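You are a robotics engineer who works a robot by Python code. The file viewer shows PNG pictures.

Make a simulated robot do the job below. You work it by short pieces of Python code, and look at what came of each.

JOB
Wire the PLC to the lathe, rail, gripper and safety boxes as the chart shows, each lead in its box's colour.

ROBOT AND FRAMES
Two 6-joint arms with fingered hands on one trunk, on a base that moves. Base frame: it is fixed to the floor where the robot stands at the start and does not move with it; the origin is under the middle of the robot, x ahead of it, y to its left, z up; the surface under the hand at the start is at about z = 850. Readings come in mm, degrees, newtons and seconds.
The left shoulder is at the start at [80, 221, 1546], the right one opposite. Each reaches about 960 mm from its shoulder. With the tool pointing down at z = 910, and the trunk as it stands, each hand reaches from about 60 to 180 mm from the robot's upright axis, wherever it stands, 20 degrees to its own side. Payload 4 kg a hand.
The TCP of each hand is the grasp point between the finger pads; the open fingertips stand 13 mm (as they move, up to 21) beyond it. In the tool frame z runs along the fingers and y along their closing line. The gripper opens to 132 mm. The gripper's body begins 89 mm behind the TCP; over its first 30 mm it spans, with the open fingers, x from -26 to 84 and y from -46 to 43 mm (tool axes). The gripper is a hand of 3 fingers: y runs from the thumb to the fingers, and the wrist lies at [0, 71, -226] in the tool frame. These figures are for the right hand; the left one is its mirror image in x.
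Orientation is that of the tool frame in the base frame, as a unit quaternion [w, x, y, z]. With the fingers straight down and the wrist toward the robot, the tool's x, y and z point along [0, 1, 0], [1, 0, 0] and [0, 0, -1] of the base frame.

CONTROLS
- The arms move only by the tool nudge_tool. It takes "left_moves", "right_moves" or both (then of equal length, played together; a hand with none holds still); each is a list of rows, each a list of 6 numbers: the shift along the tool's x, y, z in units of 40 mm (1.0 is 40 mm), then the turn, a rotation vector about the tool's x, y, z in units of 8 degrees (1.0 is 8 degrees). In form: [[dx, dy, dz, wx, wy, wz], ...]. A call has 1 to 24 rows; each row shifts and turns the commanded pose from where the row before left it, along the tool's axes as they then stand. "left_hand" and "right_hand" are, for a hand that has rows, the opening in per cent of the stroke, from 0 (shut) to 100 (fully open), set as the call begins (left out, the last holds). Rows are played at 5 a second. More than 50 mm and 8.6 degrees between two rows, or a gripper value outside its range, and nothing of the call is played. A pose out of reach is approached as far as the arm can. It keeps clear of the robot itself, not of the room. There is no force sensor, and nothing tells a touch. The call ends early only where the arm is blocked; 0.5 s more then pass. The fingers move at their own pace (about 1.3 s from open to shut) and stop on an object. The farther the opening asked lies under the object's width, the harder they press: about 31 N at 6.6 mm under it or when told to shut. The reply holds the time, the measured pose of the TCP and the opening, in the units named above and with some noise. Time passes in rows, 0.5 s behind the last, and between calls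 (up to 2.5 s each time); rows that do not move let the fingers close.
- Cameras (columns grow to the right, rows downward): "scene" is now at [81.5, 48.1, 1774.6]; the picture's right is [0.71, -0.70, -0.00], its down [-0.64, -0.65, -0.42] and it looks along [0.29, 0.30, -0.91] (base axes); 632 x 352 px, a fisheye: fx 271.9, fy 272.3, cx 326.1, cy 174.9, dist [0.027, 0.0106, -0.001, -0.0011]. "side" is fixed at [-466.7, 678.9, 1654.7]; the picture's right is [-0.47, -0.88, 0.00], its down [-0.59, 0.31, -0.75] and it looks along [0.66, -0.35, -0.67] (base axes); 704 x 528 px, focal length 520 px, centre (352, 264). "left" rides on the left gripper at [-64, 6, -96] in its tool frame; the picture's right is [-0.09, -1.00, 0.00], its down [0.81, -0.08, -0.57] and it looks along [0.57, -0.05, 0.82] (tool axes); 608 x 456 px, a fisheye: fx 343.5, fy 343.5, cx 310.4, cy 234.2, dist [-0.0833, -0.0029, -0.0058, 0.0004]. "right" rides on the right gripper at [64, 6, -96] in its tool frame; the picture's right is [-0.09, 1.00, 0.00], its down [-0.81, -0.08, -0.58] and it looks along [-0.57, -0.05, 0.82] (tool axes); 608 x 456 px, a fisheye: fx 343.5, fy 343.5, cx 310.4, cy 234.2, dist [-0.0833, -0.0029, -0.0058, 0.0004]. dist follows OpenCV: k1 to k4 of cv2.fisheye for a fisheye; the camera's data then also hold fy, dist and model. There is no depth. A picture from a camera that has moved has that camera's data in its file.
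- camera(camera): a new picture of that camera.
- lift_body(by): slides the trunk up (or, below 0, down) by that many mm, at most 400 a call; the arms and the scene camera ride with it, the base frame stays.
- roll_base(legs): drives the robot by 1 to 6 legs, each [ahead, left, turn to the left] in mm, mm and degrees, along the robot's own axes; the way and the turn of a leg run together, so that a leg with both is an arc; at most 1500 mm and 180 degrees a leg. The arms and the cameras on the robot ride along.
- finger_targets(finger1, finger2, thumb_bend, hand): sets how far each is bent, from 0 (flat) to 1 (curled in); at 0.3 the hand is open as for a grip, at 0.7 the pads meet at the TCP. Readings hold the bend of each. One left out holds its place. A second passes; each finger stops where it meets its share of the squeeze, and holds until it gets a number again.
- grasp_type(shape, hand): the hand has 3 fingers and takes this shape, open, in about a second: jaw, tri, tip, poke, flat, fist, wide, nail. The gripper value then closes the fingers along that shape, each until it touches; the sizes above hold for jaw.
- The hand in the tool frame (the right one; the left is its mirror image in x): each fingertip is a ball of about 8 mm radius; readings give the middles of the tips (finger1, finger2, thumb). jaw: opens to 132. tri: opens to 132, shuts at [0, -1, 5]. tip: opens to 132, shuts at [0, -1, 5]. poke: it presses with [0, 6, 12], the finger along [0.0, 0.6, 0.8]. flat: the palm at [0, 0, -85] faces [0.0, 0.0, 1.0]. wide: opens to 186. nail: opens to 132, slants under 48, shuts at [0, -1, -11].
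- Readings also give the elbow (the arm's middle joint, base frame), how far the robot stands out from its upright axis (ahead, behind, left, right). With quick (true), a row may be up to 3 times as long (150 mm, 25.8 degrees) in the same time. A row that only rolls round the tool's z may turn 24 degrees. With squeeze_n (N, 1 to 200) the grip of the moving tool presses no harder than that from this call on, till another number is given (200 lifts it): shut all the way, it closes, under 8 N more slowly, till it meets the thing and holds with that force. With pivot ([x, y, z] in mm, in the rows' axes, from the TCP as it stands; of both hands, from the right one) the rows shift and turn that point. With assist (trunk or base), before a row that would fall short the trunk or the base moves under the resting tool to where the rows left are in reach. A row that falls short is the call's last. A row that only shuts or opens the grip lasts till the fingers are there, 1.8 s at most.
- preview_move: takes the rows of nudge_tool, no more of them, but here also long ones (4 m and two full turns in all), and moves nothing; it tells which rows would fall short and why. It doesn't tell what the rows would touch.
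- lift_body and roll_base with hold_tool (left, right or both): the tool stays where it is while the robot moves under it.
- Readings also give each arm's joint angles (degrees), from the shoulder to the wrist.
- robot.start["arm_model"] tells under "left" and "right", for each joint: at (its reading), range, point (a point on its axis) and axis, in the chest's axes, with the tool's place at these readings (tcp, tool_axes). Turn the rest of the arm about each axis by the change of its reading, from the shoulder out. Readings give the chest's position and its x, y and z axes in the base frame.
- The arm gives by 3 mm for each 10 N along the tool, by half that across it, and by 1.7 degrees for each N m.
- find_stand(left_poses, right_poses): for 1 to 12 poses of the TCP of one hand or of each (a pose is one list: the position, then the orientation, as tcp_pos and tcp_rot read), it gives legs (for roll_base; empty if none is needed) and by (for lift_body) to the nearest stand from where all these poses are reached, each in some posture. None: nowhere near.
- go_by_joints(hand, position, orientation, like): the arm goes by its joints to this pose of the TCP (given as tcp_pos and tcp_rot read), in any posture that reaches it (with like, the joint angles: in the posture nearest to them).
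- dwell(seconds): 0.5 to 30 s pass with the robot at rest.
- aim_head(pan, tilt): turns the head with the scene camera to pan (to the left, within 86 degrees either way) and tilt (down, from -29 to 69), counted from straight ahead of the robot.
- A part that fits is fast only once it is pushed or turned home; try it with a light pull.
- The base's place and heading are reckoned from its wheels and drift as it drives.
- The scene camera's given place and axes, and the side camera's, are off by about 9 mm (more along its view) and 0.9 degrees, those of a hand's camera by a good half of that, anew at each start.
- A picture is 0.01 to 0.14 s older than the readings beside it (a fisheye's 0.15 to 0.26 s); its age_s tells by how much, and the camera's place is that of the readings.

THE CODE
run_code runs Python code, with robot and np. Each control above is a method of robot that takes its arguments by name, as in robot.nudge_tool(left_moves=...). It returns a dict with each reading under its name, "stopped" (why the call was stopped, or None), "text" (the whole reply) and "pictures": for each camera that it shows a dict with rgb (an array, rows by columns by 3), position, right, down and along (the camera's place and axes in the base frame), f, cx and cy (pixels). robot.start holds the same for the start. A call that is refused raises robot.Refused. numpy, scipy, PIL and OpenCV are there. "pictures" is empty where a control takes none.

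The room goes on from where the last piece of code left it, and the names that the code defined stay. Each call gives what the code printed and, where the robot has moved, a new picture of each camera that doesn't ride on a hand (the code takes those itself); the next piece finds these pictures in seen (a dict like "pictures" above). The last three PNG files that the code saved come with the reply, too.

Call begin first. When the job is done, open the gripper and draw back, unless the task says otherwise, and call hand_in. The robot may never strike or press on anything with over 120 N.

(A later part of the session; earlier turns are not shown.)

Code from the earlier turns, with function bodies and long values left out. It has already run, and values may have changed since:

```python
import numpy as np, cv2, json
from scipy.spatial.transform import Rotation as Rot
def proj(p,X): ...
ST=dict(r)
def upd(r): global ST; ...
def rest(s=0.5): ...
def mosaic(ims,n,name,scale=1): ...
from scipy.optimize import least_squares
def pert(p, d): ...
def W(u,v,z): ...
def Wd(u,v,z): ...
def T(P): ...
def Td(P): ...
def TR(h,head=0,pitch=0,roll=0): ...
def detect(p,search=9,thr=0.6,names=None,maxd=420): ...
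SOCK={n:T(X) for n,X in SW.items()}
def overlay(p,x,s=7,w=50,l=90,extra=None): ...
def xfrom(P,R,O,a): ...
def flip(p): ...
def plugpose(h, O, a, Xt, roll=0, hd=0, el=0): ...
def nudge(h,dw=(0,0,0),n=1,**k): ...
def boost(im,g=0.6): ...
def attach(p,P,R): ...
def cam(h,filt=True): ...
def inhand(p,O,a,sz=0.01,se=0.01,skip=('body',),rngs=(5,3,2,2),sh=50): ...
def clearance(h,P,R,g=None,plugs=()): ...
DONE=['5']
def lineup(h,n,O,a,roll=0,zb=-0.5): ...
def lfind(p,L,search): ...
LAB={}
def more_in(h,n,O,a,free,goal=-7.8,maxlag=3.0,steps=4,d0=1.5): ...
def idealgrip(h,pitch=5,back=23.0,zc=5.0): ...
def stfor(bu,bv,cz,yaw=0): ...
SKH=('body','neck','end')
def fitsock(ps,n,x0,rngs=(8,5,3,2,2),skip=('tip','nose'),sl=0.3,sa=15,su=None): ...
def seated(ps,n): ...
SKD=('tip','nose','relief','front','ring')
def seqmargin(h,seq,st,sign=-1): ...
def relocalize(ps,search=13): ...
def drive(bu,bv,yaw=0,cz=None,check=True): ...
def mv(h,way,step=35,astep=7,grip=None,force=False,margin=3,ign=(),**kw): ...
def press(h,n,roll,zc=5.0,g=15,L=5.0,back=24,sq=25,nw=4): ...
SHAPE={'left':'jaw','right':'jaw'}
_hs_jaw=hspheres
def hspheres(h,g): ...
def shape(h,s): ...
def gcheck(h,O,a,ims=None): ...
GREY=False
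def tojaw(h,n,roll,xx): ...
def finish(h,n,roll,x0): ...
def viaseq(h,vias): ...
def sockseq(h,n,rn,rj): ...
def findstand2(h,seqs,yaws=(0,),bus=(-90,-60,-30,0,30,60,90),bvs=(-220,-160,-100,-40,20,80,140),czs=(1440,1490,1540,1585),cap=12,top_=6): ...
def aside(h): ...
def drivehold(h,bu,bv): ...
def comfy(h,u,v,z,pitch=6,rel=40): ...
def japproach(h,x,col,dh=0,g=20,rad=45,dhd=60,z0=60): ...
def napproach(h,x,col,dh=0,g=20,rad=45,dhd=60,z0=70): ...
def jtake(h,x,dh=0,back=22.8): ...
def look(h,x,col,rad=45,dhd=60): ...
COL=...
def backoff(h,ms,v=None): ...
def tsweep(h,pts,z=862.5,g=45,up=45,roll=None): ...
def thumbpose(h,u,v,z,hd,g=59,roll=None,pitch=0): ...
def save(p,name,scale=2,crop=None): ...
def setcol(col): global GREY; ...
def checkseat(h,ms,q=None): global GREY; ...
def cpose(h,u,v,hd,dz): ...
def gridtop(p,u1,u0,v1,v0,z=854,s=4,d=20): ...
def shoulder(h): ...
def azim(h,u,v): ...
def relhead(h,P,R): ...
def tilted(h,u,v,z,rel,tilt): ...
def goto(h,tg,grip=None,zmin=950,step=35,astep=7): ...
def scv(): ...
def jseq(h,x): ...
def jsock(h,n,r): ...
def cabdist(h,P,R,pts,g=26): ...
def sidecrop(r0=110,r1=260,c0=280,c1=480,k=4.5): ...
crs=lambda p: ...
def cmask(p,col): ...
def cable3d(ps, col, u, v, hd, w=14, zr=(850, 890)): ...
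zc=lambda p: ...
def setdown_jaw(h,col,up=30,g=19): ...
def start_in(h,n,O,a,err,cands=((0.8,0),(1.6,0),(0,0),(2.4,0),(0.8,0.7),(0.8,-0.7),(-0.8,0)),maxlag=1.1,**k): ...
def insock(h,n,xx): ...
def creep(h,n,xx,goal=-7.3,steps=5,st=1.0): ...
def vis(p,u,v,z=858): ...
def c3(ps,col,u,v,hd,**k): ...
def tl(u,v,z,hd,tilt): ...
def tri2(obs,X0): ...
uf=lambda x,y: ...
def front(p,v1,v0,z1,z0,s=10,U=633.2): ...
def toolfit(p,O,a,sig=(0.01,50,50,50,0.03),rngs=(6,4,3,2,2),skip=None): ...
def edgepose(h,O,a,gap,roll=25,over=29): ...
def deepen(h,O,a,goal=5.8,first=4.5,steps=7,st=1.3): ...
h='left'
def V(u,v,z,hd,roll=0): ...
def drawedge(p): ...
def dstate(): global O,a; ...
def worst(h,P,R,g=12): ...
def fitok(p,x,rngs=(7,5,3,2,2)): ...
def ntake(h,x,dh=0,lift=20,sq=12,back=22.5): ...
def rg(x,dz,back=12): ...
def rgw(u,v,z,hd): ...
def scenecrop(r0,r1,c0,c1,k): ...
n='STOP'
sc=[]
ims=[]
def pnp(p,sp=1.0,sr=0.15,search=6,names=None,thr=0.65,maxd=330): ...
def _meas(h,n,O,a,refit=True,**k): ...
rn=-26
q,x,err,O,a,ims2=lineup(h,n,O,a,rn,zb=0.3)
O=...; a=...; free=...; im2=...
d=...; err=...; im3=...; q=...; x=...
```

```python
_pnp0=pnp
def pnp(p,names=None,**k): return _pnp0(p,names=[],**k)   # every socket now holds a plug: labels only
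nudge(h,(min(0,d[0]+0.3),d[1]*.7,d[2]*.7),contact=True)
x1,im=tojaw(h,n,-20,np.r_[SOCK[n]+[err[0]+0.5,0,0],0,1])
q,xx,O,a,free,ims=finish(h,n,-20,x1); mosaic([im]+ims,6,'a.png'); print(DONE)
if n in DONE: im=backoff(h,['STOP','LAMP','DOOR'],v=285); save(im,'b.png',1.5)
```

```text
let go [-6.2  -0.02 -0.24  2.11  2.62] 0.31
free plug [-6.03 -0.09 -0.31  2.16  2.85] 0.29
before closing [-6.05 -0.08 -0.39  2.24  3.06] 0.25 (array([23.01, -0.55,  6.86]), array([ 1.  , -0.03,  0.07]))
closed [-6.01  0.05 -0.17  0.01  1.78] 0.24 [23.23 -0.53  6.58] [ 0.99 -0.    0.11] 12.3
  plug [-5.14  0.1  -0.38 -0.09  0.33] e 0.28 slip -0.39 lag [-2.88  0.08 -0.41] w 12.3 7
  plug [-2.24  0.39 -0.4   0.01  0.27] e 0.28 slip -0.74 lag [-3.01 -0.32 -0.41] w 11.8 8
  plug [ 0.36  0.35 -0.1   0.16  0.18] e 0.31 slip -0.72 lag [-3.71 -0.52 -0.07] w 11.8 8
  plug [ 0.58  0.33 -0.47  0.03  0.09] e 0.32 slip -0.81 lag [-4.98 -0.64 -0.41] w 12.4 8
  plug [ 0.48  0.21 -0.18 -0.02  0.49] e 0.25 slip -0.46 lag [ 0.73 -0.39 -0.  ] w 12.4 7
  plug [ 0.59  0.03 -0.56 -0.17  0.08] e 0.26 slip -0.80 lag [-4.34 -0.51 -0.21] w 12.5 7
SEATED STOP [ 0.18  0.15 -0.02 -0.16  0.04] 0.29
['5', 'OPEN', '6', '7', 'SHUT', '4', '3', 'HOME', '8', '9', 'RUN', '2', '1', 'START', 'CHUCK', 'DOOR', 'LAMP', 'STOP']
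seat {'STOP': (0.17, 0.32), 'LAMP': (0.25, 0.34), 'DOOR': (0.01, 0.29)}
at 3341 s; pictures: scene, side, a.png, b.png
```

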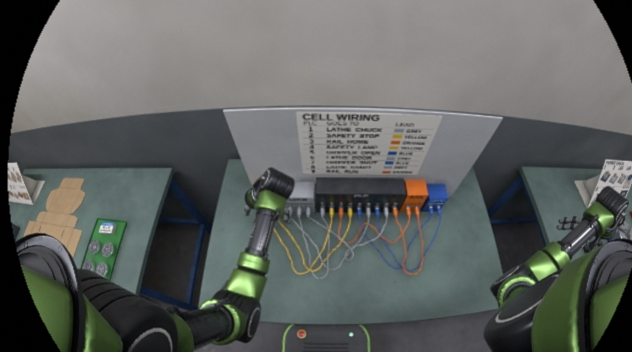

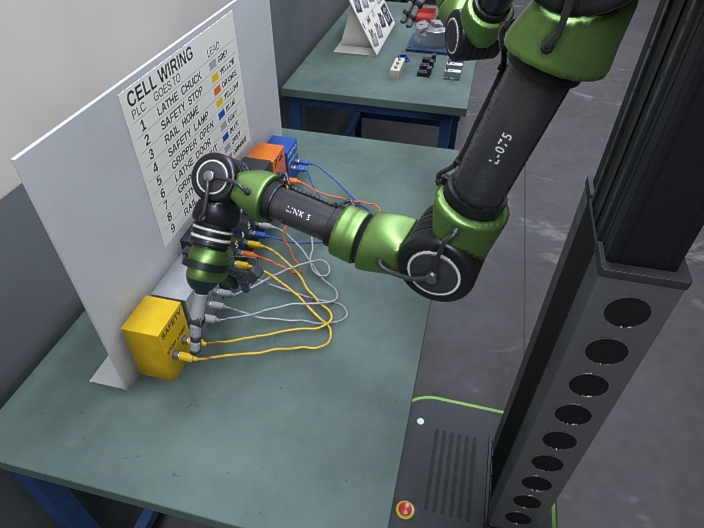

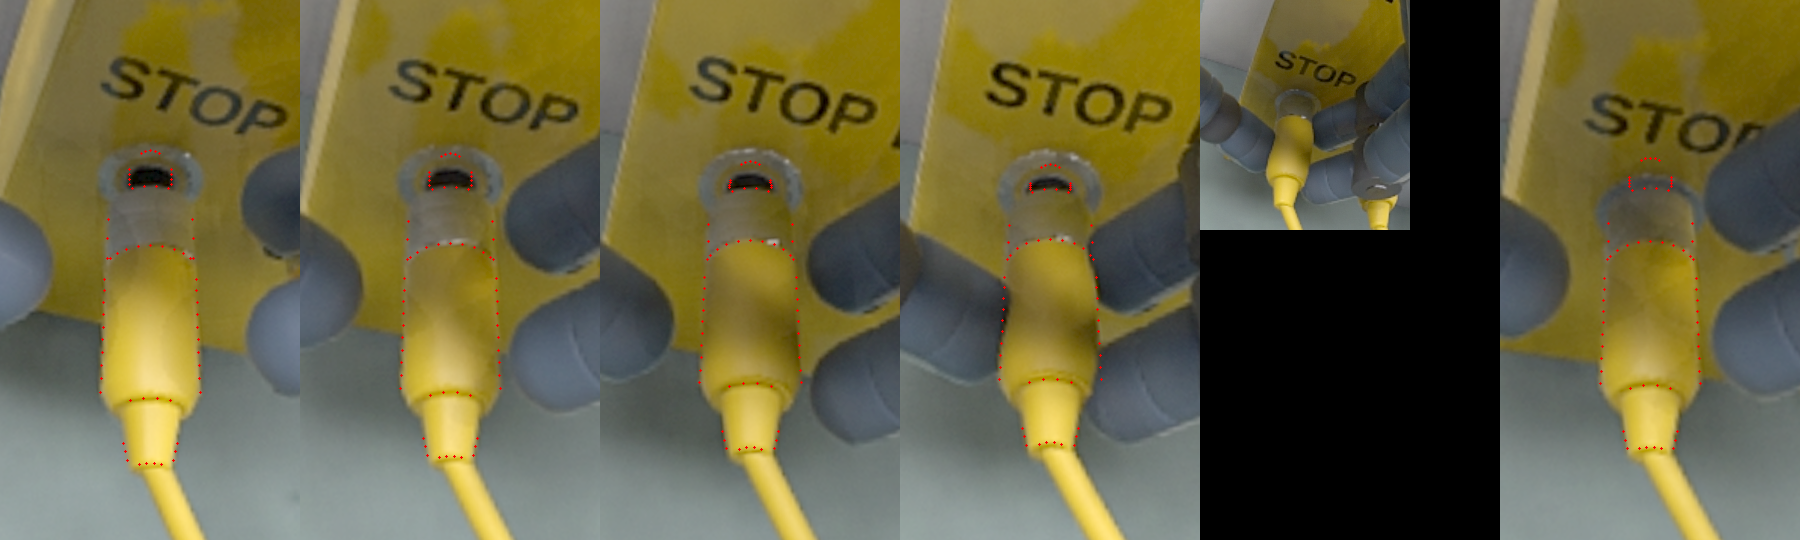

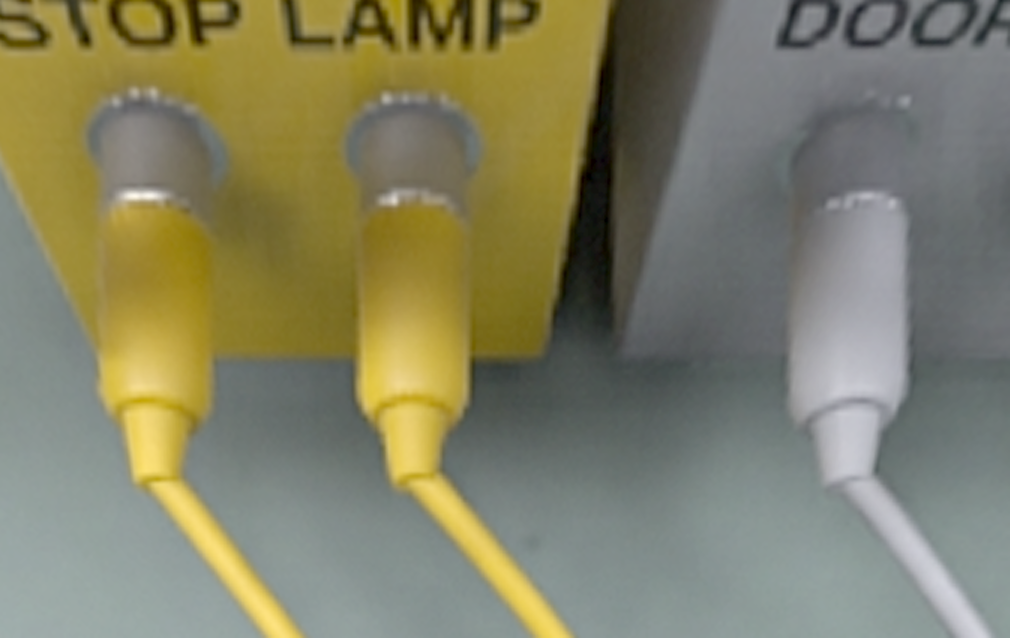

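```python
print({k:round(float(v[1]),1) for k,v in SOCK.items()}); print(COL)
ORDER=sorted(SOCK,key=lambda m:-SOCK[m][1]); SEAT={}
def survey(h,vs,reach=42,log=True):
    global GREY
    s=1 if h=='left' else -1; out={}; qs=[]
    for v in vs:
        ok=False
        for hd,pi in((0,3),(-10*s,4),(10*s,4),(-20*s,6),(20*s,6)):
            try: mv(h,(W(588,v,957),TR(h,hd,pi)),step=25,grip=100); ok=True; break
            except RuntimeError as e:
                if 'stopped' in str(e): raise
        if not ok: print('skip',v); continue
        rest(); q,o,inf=pnp(cam(h),sp=2); qs.append(q)
        for m in ORDER:
            if abs(SOCK[m][1]-v)<reach:
                setcol('b'); GREY=COL[m]=='g'; xx,e=seated([q],m); out.setdefault(m,[]).append(round(float(xx[0]-SOCK[m][0]),2))
        if inf is None or inf['rms']>0.2 or len(o)<5: print(v,len(o),inf)
    for m in out: SEAT[m]=out[m]; print(m,COL[m],out[m],'mean %.2f'%np.mean(out[m]))
    return qs
qs=survey(h,[310,290,235,205,170,135,100,65,30,-5,-40])
```

```text
{'STOP': 318.0, 'LAMP': 283.0, 'DOOR': 223.4, 'CHUCK': 188.4, 'START': 153.3, '1': 100.3, '2': 65.2, '3': 30.2, '4': -4.9, '5': -39.9, '6': -74.9, '7': -110.0, '8': -145.0, '9': -180.0, 'HOME': -234.6, 'RUN': -269.6, 'OPEN': -330.8, 'SHUT': -365.8}
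{'1': 'g', '2': 'y', '3': 'o', '4': 'y', '5': 'b', '6': 'g', '7': 'b', '8': 'g', '9': 'o', 'STOP': 'y', 'LAMP': 'y', 'DOOR': 'g', 'CHUCK': 'g', 'START': 'g', 'HOME': 'o', 'RUN': 'o', 'OPEN': 'b', 'SHUT': 'b'}
STOP y [0.18, 0.24] mean 0.21
LAMP y [0.36, 0.36] mean 0.36
DOOR g [-0.1, 0.04] mean -0.03
CHUCK g [-0.19, -0.18] mean -0.18
START g [0.1, 0.08] mean 0.09
1 g [-0.26, -0.11, -0.21] mean -0.19
2 y [-0.3, -0.3, -0.32] mean -0.31
3 o [-0.61, -0.6, -0.63] mean -0.61
4 y [-0.61, -0.57, -0.57] mean -0.58
5 b [-0.82, -0.65] mean -0.73
6 g [-0.49] mean -0.49
at 3359 s; pictures: scene, side
```

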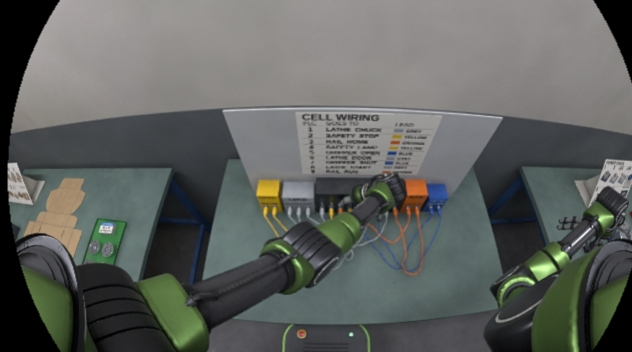

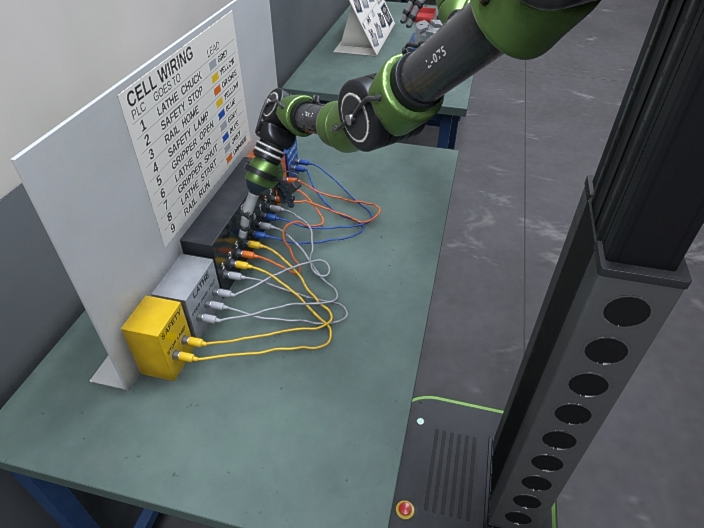

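```python
nudge(h,(-45,0,50),n=3)
def nbclear(h,m,roll,zc,g=17,back=24):
    w=plugpose(h,*idealgrip(h,5,back,zc),SOCK[m],roll,hd=0); i=ORDER.index(m)
    L=clearance(h,*w,g,[ORDER[i-1]])['plug'] if i else 99; R_=clearance(h,*w,g,[ORDER[i+1]])['plug'] if i<17 else 99
    return round(float(L),1),round(float(R_),1),round(float(clearance(h,*w,g,[])['box']),1)
for zc in (5,6.5,8):
    print('4',zc,[(r,nbclear(h,'4',r,zc)) for r in (-8,-5,-2,1)])
for m in ('START','9','HOME','RUN','OPEN','SHUT'):
    print(m,[(r,nbclear(h,m,r,6)) for r in (-15,-8,8,15)])
print(ST[h+'_fingertips'],ST[h+'_bend'])
```

```text
4 5 [(-8, (-3.7, -1.4, 3.5)), (-5, (-2.6, -2.8, 3.5)), (-2, (-1.5, -4.2, 3.5)), (1, (-0.3, -5.5, 3.5))]
4 6.5 [(-8, (-3.0, -0.0, 3.7)), (-5, (-1.8, -1.5, 3.7)), (-2, (-0.5, -3.0, 3.7)), (1, (0.4, -4.4, 3.7))]
4 8 [(-8, (-2.1, 0.9, 3.8)), (-5, (-0.8, -0.2, 3.8)), (-2, (0.2, -1.8, 3.8)), (1, (1.1, -3.3, 3.8))]
START [(-15, (-6.0, 16.7, 3.6)), (-8, (-3.2, 12.5, 3.6)), (8, (2.2, 4.3, 3.6)), (15, (3.7, 1.1, 3.6))]
9 [(-15, (-6.0, 17.8, 1.4)), (-8, (-3.2, 13.7, 3.6)), (8, (2.2, 5.6, 3.6)), (15, (3.7, 2.1, 3.6))]
HOME [(-15, (5.7, 1.9, 1.4)), (-8, (10.7, -0.5, 3.6)), (8, (19.8, -7.8, 3.6)), (15, (22.2, -9.5, 3.6))]
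RUN [(-15, (-6.0, 23.1, 3.6)), (-8, (-3.2, 19.1, 3.6)), (8, (2.2, 11.7, 3.6)), (15, (3.7, 7.1, 3.6))]
OPEN [(-15, (9.9, 1.9, 3.6)), (-8, (15.4, -0.5, 3.6)), (8, (25.8, -7.8, 3.6)), (15, (28.5, -9.5, 3.6))]
SHUT [(-15, (-6.0, 99.0, 3.6)), (-8, (-3.2, 99.0, 3.6)), (8, (2.2, 99.0, 3.6)), (15, (3.7, 99.0, 3.6))]
[[-12.1, 74.1, 5.4], [11.8, 75.3, 6.7], [0.3, -75.0, 4.3]] [0.3, 0.29, 0.26]
at 3361 s; pictures: scene, side
```

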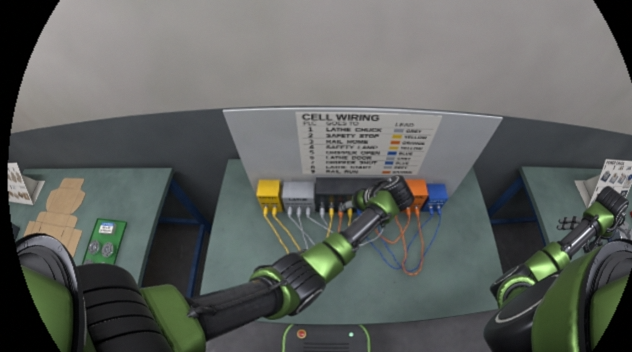

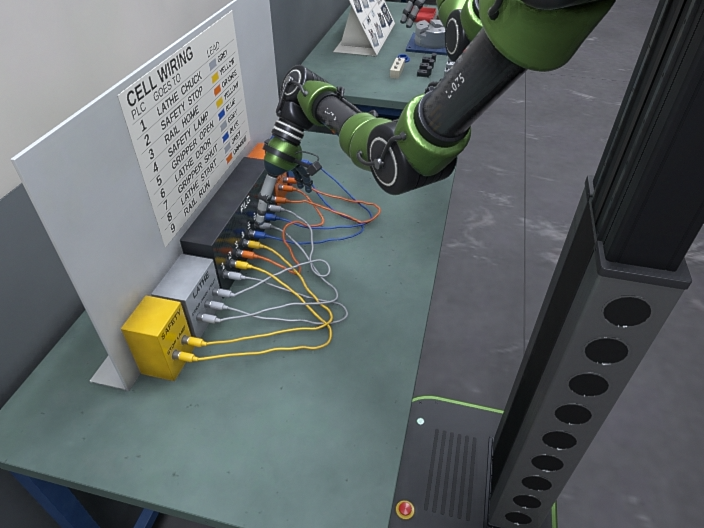

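```python
def spose(h,m,back=46,dz=0,tilt=0,tip=(0,74.3,5.5)):
    # both fingertips astride plug m, their middles `back` mm behind the socket; finger backs face the box
    s=1 if h=='left' else -1; R=Rot.from_rotvec(Wd(0,-1,0)*np.radians(tilt)).as_matrix()@TR(h,90*s,0)
    return W(*(SOCK[m]+[-back,0,dz]))-R@np.array(tip,float),R
w=spose('left','4',tilt=8); print(Td(w[1][:,0]),Td(w[1][:,1]),Td(w[1][:,2]),T(w[0]),clearance('left',*w,132,[]))
for hh in ('left','right'):
  for bu,bv in ((30,150),(30,80),(30,-130),(30,-220),(90,150),(90,-220),(-20,150),(-20,-220)):
    for cz in (1585,1520):
        st=stfor(bu-5,bv,cz,0); r=[round(float(seqmargin(hh,[spose(hh,m,60,40,8),spose(hh,m,40,0,8)],st)[0])) for m in ('STOP','2','4','6','8')]
        if max(r)>3: print(hh,bu,bv,cz,r)
```

```text
[-0.  1. -0.] [0.99 0.   0.14] [ 0.14 -0.   -0.99] [512.85  -4.85 895.28] {'box': np.float64(36.66215331885917), 'board': np.float64(81.28909139525717), 'table': np.float64(21.449922303069457), 'plug': np.float64(1000.0)}
left 30 150 1585 [-4, 9, -50, -99, -99]
left 30 150 1520 [-15, -3, 4, -50, -99]
left 30 80 1585 [-5, 3, 9, -50, -99]
left 30 80 1520 [-16, -8, -3, 4, -50]
left 30 -220 1585 [5, -4, -5, -4, -2]
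left 90 150 1585 [-6, 6, 12, -50, -99]
left 90 150 1520 [-17, -5, 1, 9, -99]
left 90 -220 1585 [7, -6, -6, -6, -3]
right 30 150 1520 [6, -13, -15, -16, -15]
right 30 -130 1585 [-99, -99, -50, 6, 1]
right 30 -220 1585 [-99, -99, -99, -50, 8]
right 90 150 1585 [6, -4, -6, -6, -6]
right 90 -220 1585 [-99, -99, -50, 11, 5]
right 90 -220 1520 [-99, -99, 8, 0, -6]
at 3361 s; pictures: none, as the robot has not moved
```

```python
mv(h,(W(480,200,1050),TR(h,0,10)))
ims=[]
for f,t in ((0.4,0.8),(0.4,1.0),(0.48,1.0)):
    r=upd(robot.finger_targets(finger1=f,finger2=f,thumb_bend=t,hand=h)); rest(); print(f,t,ST[h+'_bend'],ST[h+'_fingertips'],ST[h+'_grip_width'],ST[h+'_shape'])
    ims.append(np.ascontiguousarray(flip(cam(h))))
mosaic(ims,3,'a.png')
```

```text
0.4 0.8 [0.4, 0.4, 0.8] [[-12.4, 58.4, 5.5], [12.3, 58.3, 6.3], [0.8, 4.9, -2.4]] 39.6 fingers
0.4 1.0 [0.4, 0.4, 1.0] [[-12.4, 58.4, 5.5], [12.3, 58.3, 6.3], [-0.3, 26.7, -26.4]] 29.9 fingers
0.48 1.0 [0.48, 0.48, 1.0] [[-11.9, 44.8, 5.8], [12.1, 45.3, 5.8], [-0.3, 26.7, -26.4]] 22.7 fingers
at 3368 s; pictures: scene, side, a.png
```

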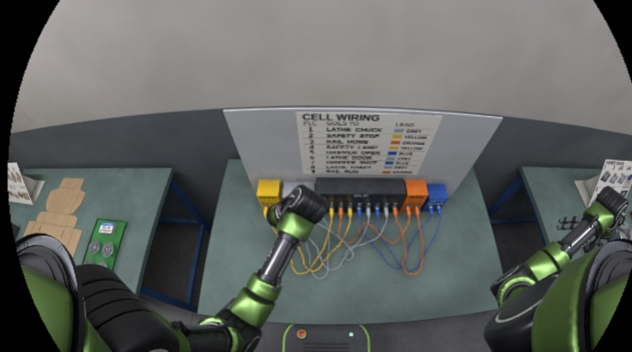

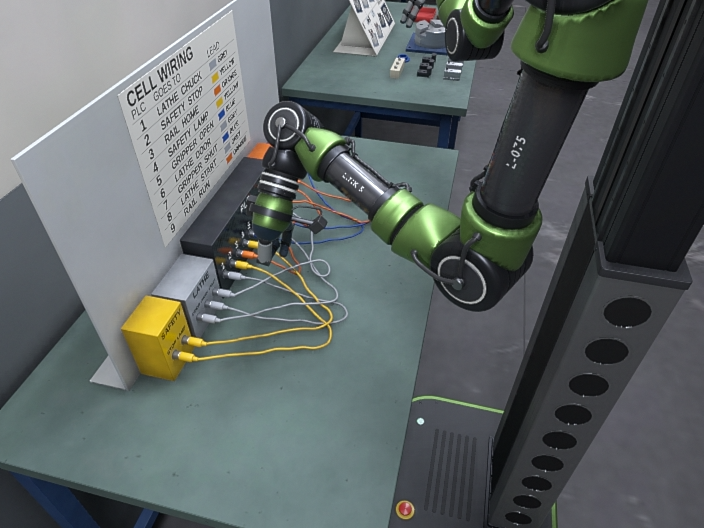

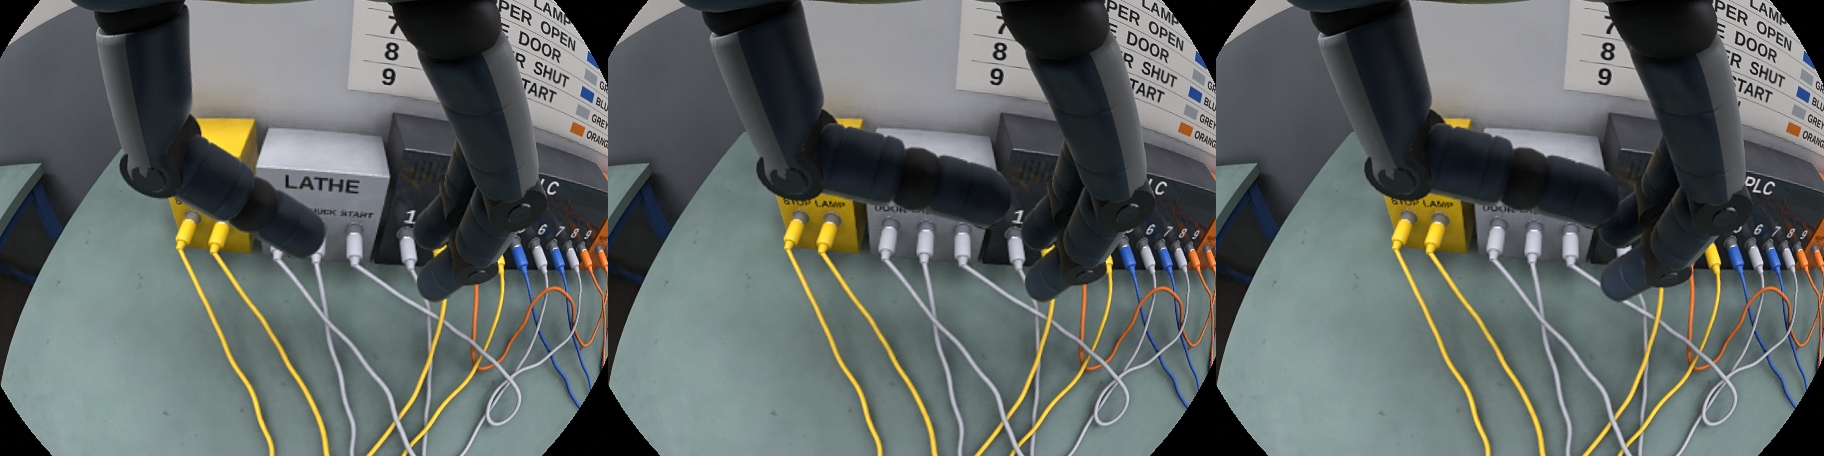

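```python
_hs_old=hspheres
def hspheres(h,g):
    if SHAPE[h]!='push': return _hs_old(h,g)
    S=_hs_jaw(h,100.6); keep=[z for z in S if not(z[0]==0 and z[1]<-20 and z[2]>-88)]
    pts=[(26.7,-26.4,9.5),(-5,-33,10),(-38,-38,11.5),(-27,-85,12)]
    for A,B in zip(pts[:-1],pts[1:]):
        for t in(0,.33,.66): y,z,r=np.array(A)*(1-t)+np.array(B)*t; keep.append((0,y,z,r))
    return np.array(keep,float)
def pushshape(h):
    upd(robot.finger_targets(finger1=0.4,finger2=0.4,thumb_bend=1.0,hand=h)); SHAPE[h]='push'
pushshape(h); TIP=(0,58.3,5.9)
for tilt in (20,28,35):
    w=spose(h,'4',44,0,tilt,TIP); print(tilt,{k:round(float(v),1) for k,v in clearance(h,*w,0,['3','5']).items()})
    for bu,bv in ((30,150),(30,80),(30,0),(30,-80),(30,-160),(30,-220),(-30,-80),(90,-80),(90,80)):
        st=stfor(bu-5,bv,1585,0); r=[round(float(seqmargin(h,[spose(h,m,62,40,tilt,TIP),spose(h,m,38,0,tilt,TIP)],st)[0])) for m in ('STOP','START','2','4','6','8','HOME','SHUT')]
        print('  ',bu,bv,r)
```

```text
20 {'box': 35.0, 'board': 104.8, 'table': 42.5, 'plug': 8.9}
   30 150 [8, 12, 17, -50, -99, -99, -99, -99]
   30 80 [7, 9, 13, 17, -50, -99, -99, -99]
   30 0 [8, 8, 10, 12, 17, -50, -99, -99]
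   30 -80 [10, 7, 8, 9, 12, 16, -50, -99]
   30 -160 [14, 8, 7, 8, 9, 12, 17, -99]
   30 -220 [18, 10, 8, 7, 8, 9, 13, -50]
   -30 -80 [14, 10, 11, 12, 16, -50, -99, -99]
   90 -80 [9, 6, 7, 8, 11, 14, 20, -99]
   90 80 [6, 8, 11, 15, 20, -50, -99, -99]
28 {'box': 35.9, 'board': 105.7, 'table': 32.2, 'plug': 8.9}
   30 150 [17, 20, 24, -50, -99, -99, -99, -99]
   30 80 [17, 18, 21, 24, -50, -99, -99, -99]
   30 0 [17, 17, 18, 20, 24, 8, -99, -99]
   30 -80 [19, 17, 17, 18, 20, 23, -50, -99]
   30 -160 [22, 17, 17, 17, 18, 20, 24, -50]
   30 -220 [25, 18, 17, 17, 17, 18, 21, 7]
   -30 -80 [21, 18, 19, 20, 23, 9, -50, -99]
   90 -80 [18, 17, 17, 18, 19, 21, 26, -99]
   90 80 [17, 18, 19, 22, 26, -50, -99, -99]
35 {'box': 36.0, 'board': 105.8, 'table': 19.4, 'plug': 9.0}
   30 150 [26, 28, 31, 6, -50, -99, -99, -99]
   30 80 [26, 26, 28, 31, 6, -50, -99, -99]
   30 0 [26, 26, 27, 28, 30, 13, -99, -99]
   30 -80 [27, 26, 26, 26, 28, 30, 7, -99]
   30 -160 [29, 26, 26, 26, 26, 27, 30, -50]
   30 -220 [29, 27, 26, 26, 26, 26, 28, 12]
   -30 -80 [29, 27, 27, 28, 30, 16, -50, -99]
   90 -80 [26, 26, 26, 26, 27, 28, 30, -99]
   90 80 [26, 26, 27, 29, 30, -50, -99, -99]
at 3368 s; pictures: scene, side
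```

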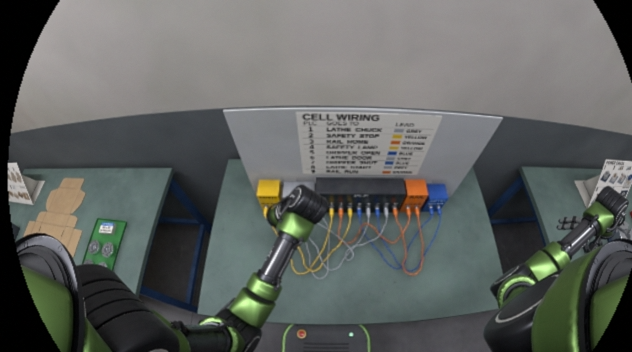

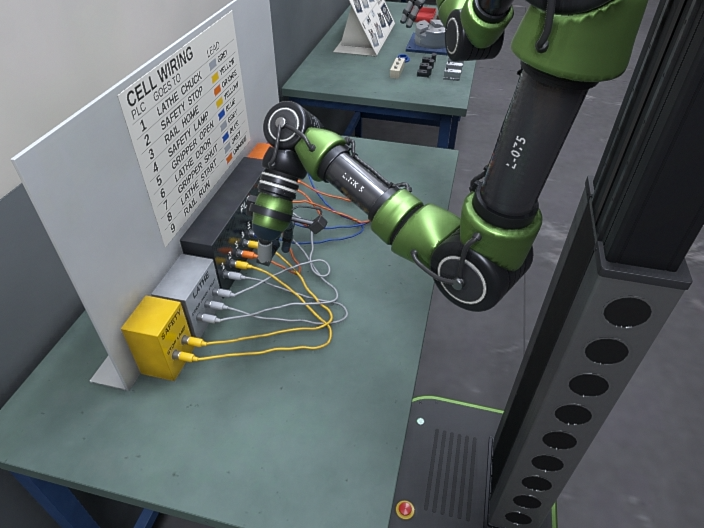

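```python
SHAPE[h]='fingers'; shape(h,'jaw')
setcol('y'); goto(h,(W(570,325,965),TR(h,0,8)),grip=15)
q,xx,ims=press(h,'STOP',-20,L=6.0,nw=2); nudge(h,(-20,0,30),n=2)
setcol('g'); goto(h,(W(570,150,965),TR(h,0,8)),grip=15)
print(nbclear(h,'START',11,5,20))
q,xx,ims2=press(h,'START',11,L=6.0,nw=2); mosaic(ims+ims2,5,'a.png'); nudge(h,(-12,0,22),n=2)
qs=survey(h,[135,170,205,290,310])
```

```text
before STOP [ 0.25  0.16 -0.01 -0.15  0.05] 0.37 8
at grip, off [ 0.18  0.05 -0.11]
closed [24.19 -0.37  6.03] [1.   0.   0.09] 10.9 [-0.11 -0.28 -0.91]
  plug [ 0.61  0.    0.01 -0.05 -0.16] e 0.23 slip 0.25 lag [-3.49 -0.3  -0.79] w 10.9 6
  plug [ 1.07 -0.24 -0.77 -0.48 -0.1 ] e 0.23 slip 0.05 lag [-4.82 -0.32 -1.6 ] w 11.7 6
  plug [ 0.84 -0.08 -0.87 -0.3  -0.24] e 0.29 slip -0.44 lag [-5.72 -0.48 -1.65] w 11.1 6
after STOP [ 0.14  0.15 -0.03 -0.14  0.04] 0.31
(1.2, 1.8, 3.5)
before START [-0.16  0.17  0.07 -0.17 -0.06] 0.26 6
at grip, off [-0.03 -0.17  0.71]
closed [23.87 -0.72  7.22] [ 1.   -0.    0.09] 12.9 [-0.1   0.01 -0.53]
  plug [ 0.52  1.15 -0.27  1.15 -0.28] e 0.15 slip 0.30 lag [-3.23 -0.16 -0.78] w 12.9 7
  plug [ 0.6   1.39 -0.25  0.51 -0.01] e 0.13 slip 0.20 lag [-5.11  0.27 -0.88] w 13.0 7
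  plug [ 0.73  1.31 -0.64  0.45 -0.14] e 0.12 slip 0.03 lag [-5.67  0.03 -1.21] w 13.4 7
after START [ 0.28  0.08  0.03 -0.08 -0.03] 0.34
START g [0.54, 0.57] mean 0.55
1 g [-0.26] mean -0.26
CHUCK g [-0.26, -0.18] mean -0.22
DOOR g [0.06] mean 0.06
STOP y [0.35, 0.25] mean 0.30
LAMP y [0.34, 0.28] mean 0.31
at 3425 s; pictures: scene, side, a.png
```

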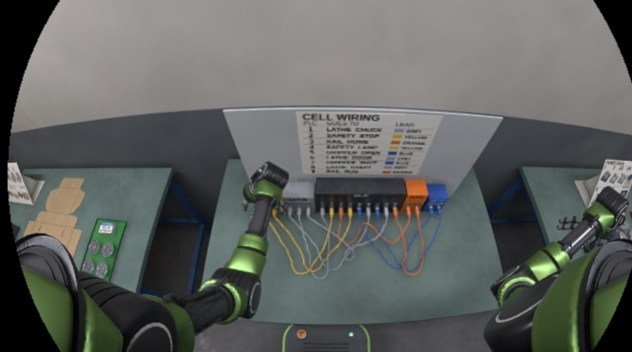

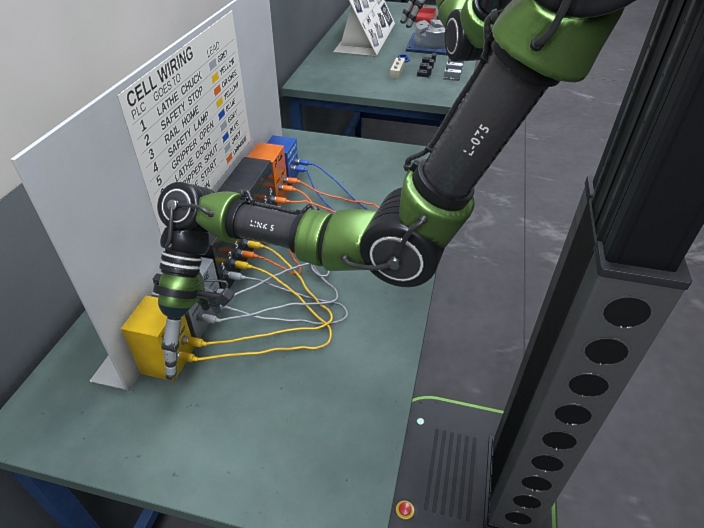

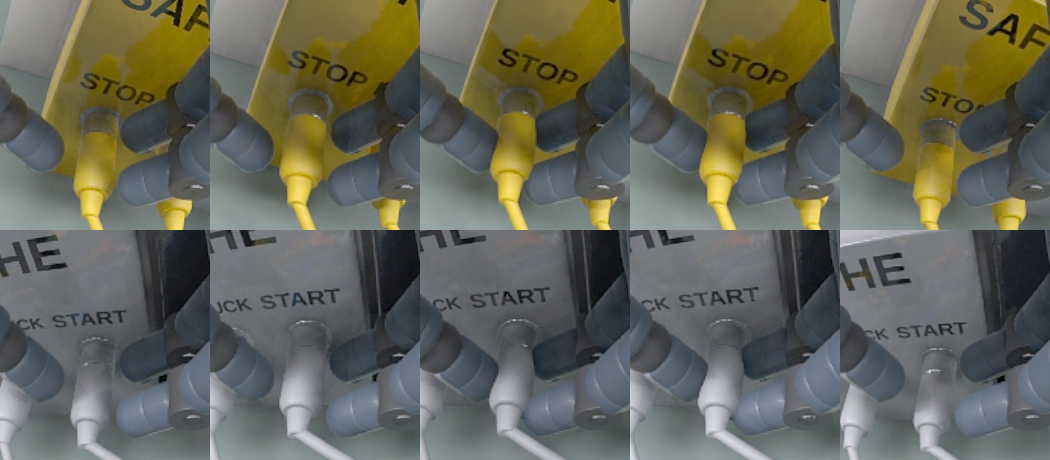

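```python
print(SKD)
def views(h,v):
    s=1 if h=='left' else -1; out=[]
    for w in ((W(588,v,957),TR(h,0,3)),(W(565,v,942),TR(h,0,48)),(W(600,v,1012),TR(h,0,-4))):
        try:
            mv(h,w,step=25,grip=100); rest(); q,o,inf=pnp(cam(h),sp=2); out.append(q); print(v,len(o),inf and inf['rms'],T(q['position']))
        except RuntimeError as e:
            print(str(e)[:120])
            if 'stopped' in str(e): raise
    return out
mv(h,(W(570,250,985),TR(h,0,5)))
vq=views(h,170)
mosaic([np.ascontiguousarray(cv2.resize(flip(q).astype(np.uint8)[130:370,130:480],None,fx=2.6,fy=2.6,interpolation=cv2.INTER_CUBIC)) for q in vq],2,'a.png')
```

```text
('tip', 'nose', 'relief', 'front', 'ring')
170 8 0.05 [ 518.94  161.02 1056.18]
170 9 0.06 [445.37 161.12 961.6 ]
170 8 0.09 [ 543.27  160.56 1118.3 ]
at 3433 s; pictures: scene, side, a.png
```

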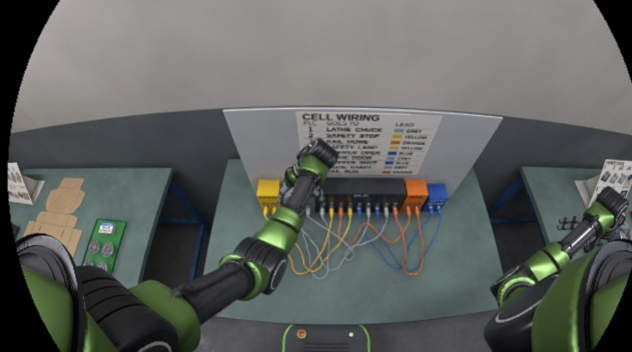

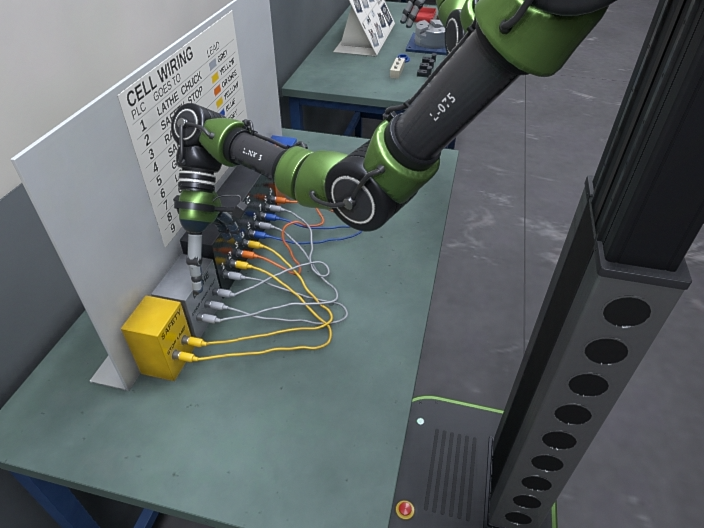

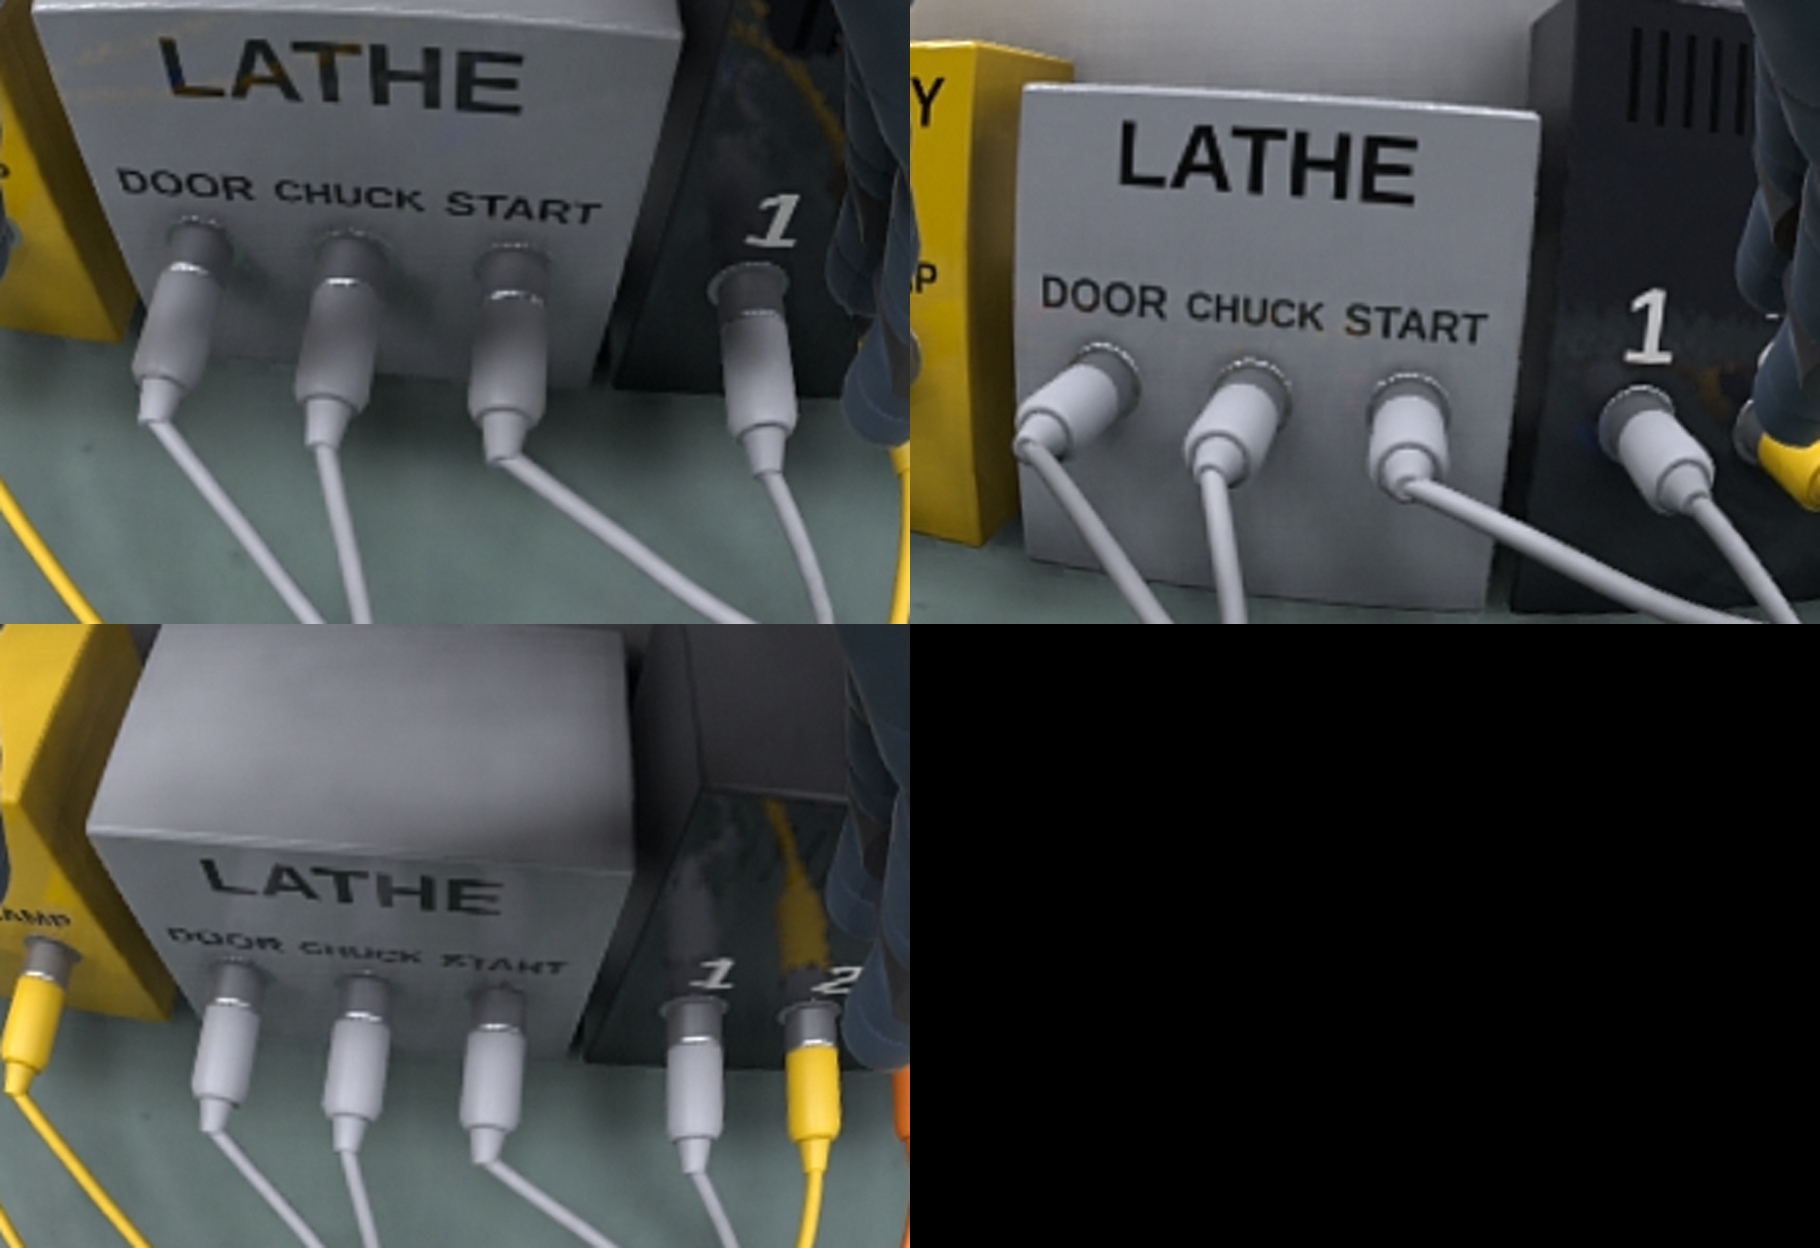

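```python
def joint(qs,m,sl=0.3,sa=3):
    global GREY
    setcol('b'); GREY=COL[m]=='g'
    xx,e,E=fitsock(qs,m,np.r_[SOCK[m]-[0.3,0,0],0,0],rngs=(4,3,2,2),skip=SKD,sl=sl,sa=sa); return xx,e
ims=[]
for m in ('DOOR','CHUCK','START','1'):
    xx,e=joint(vq,m); x2,e2=joint(vq,m,sl=0.05); print(m,xx-np.r_[SOCK[m],0,0],round(e,2),'|',x2-np.r_[SOCK[m],0,0],round(e2,2),[round(float(seated([q],m)[0][0]-SOCK[m][0]),2) for q in vq])
save(boost(front(vq[1],240,85,915,885,s=10,U=597.5)),'a.png',1)
```

```text
DOOR [-0.18  0.18  0.33 -0.15 -0.37] 0.22 | [-0.27  0.01  0.02 -0.51 -1.03] 0.24 [0.01, 0.27, 0.04]
CHUCK [-0.11 -0.04  0.34 -0.35  0.19] 0.25 | [-0.16 -0.    0.01 -0.29 -0.34] 0.26 [-0.17, -1.42, 0.02]
START [-0.31  0.01  0.36 -0.92 -1.57] 0.27 | [-0.37  0.    0.02 -0.92 -2.11] 0.27 [0.41, 3.05, 0.3]
1 [-0.39  0.07  0.34  0.09 -0.24] 0.32 | [-0.46  0.    0.02 -0.02 -0.82] 0.32 [-0.16, -1.73, -0.19]
at 3433 s; pictures: a.png
```

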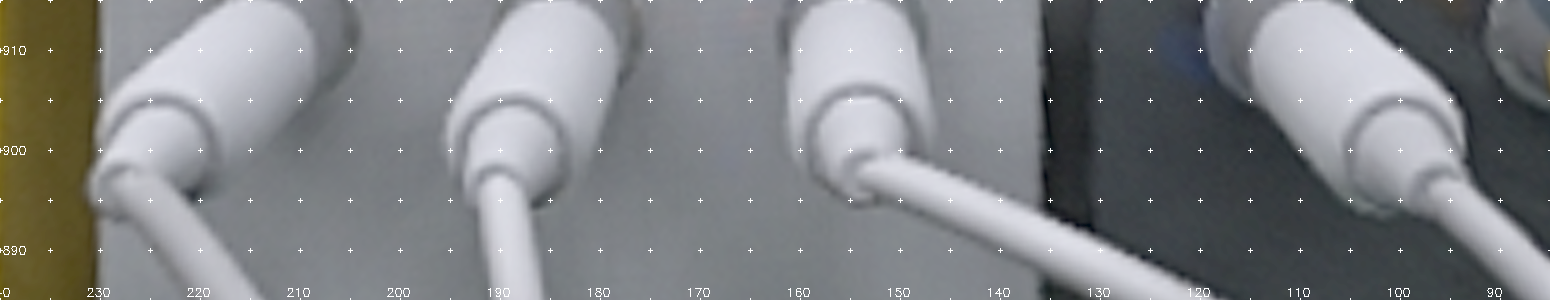

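```python
JS={}
def jsurvey(h,v,ms):
    qs=views(h,v)
    for m in ms:
        xx,e=joint(qs,m); JS[m]=xx-np.r_[SOCK[m],0,0]; print('   ',m,COL[m],JS[m],round(e,2))
    return qs
mv(h,(W(560,200,1015),TR(h,0,5)))
qa=jsurvey(h,300,['STOP','LAMP'])
mv(h,(W(520,200,1040),TR(h,0,10)))
drive(28,-110,0,1585); rest(); mv(h,(W(530,20,1020),TR(h,-10,14))); rest()
```

```text
300 6 0.05 [ 517.73  290.89 1054.79]
300 7 0.07 [444.81 289.54 961.35]
300 3 0.03 [ 541.77  291.26 1120.37]
    STOP y [ 0.15  0.12  0.56 -0.7   0.15] 0.31
    LAMP y [-0.06  0.23  0.58  0.19 -0.34] 0.35
base [  27.88 -113.79    0.27 1584.3 ]
at 3448 s; pictures: scene, side
```

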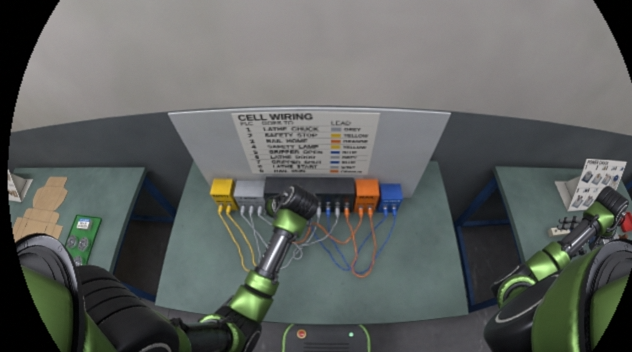

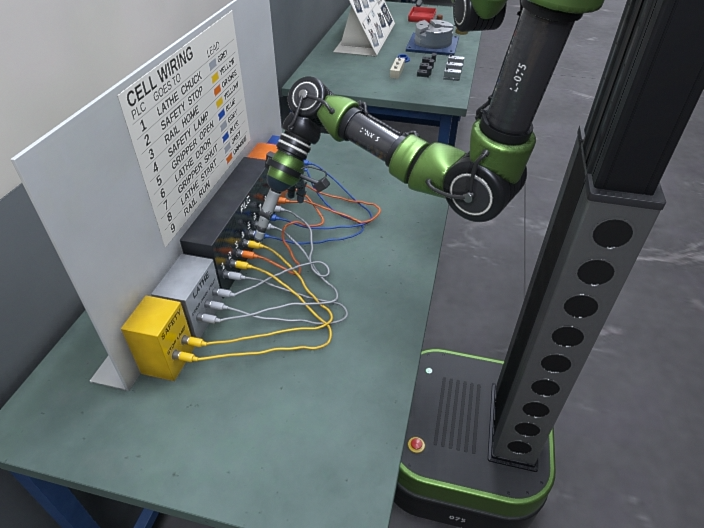

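```python
relocalize([cam(h)])
def views(h,v):
    out=[]; s=1 if h=='left' else -1
    for (u,z,pi) in ((588,957,3),(565,948,48),(598,1015,-4)):
        for hd in (0,-12*s,12*s,-25*s):
            try:
                mv(h,(W(u,v,z),TR(h,hd,pi)),step=25,grip=100); rest(); q,o,inf=pnp(cam(h),sp=2); out.append(q); print(v,hd,len(o),inf and inf['rms'],end=' | '); break
            except RuntimeError as e:
                if 'stopped' in str(e): raise
    print(len(out)); return out
QV={}
for v,ms in ((75,['1','2','3']),(5,['3','4','5']),(-65,['5','6','7']),(-135,['7','8','9'])):
    QV[v]=jsurvey(h,v,ms)
mosaic([boost(front(QV[v][1],v+50,v-70,915,885,s=10,U=597.5)) for v in QV],1,'a.png')
```

```text
reloc [10] [-0.76 -1.43] -0.06 rms 0.24
reloc [10] [-0.  0.] -0.0 rms 0.27
75 0 7 0.06 | 75 0 13 0.07 | 75 0 7 0.08 | 3
    1 g [-0.2   0.05  0.4  -0.23  0.19] 0.32
    2 y [ 0.    0.29  0.44 -0.51  1.34] 0.4
    3 o [-0.19  0.41  0.1  -0.23  1.74] 0.39
5 0 11 0.07 | 5 0 13 0.07 | 5 0 9 0.06 | 3
    3 o [-0.12 -0.47 -0.03 -0.48  1.41] 0.38
    4 y [-0.17  0.25  0.38 -0.51  1.65] 0.4
    5 b [-0.33  0.08  0.03  0.69  1.27] 0.33
-65 0 9 0.11 | -65 0 12 0.09 | -65 0 9 0.07 | 3
    5 b [-0.3  -0.19  0.05  0.51  1.58] 0.34
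    6 g [-0.59 -0.17  0.22 -0.5   0.24] 0.31
    7 b [-0.54  0.14 -0.03  0.48  1.01] 0.34
-135 0 8 0.1 | -135 0 12 0.07 | -135 0 8 0.09 | 3
    7 b [-0.33 -0.14  0.07  0.23  1.82] 0.34
    8 g [-0.24 -0.18  0.33 -0.45  1.01] 0.32
    9 o [-0.27  0.4   0.2   1.04  0.58] 0.38
at 3476 s; pictures: scene, side, a.png
```

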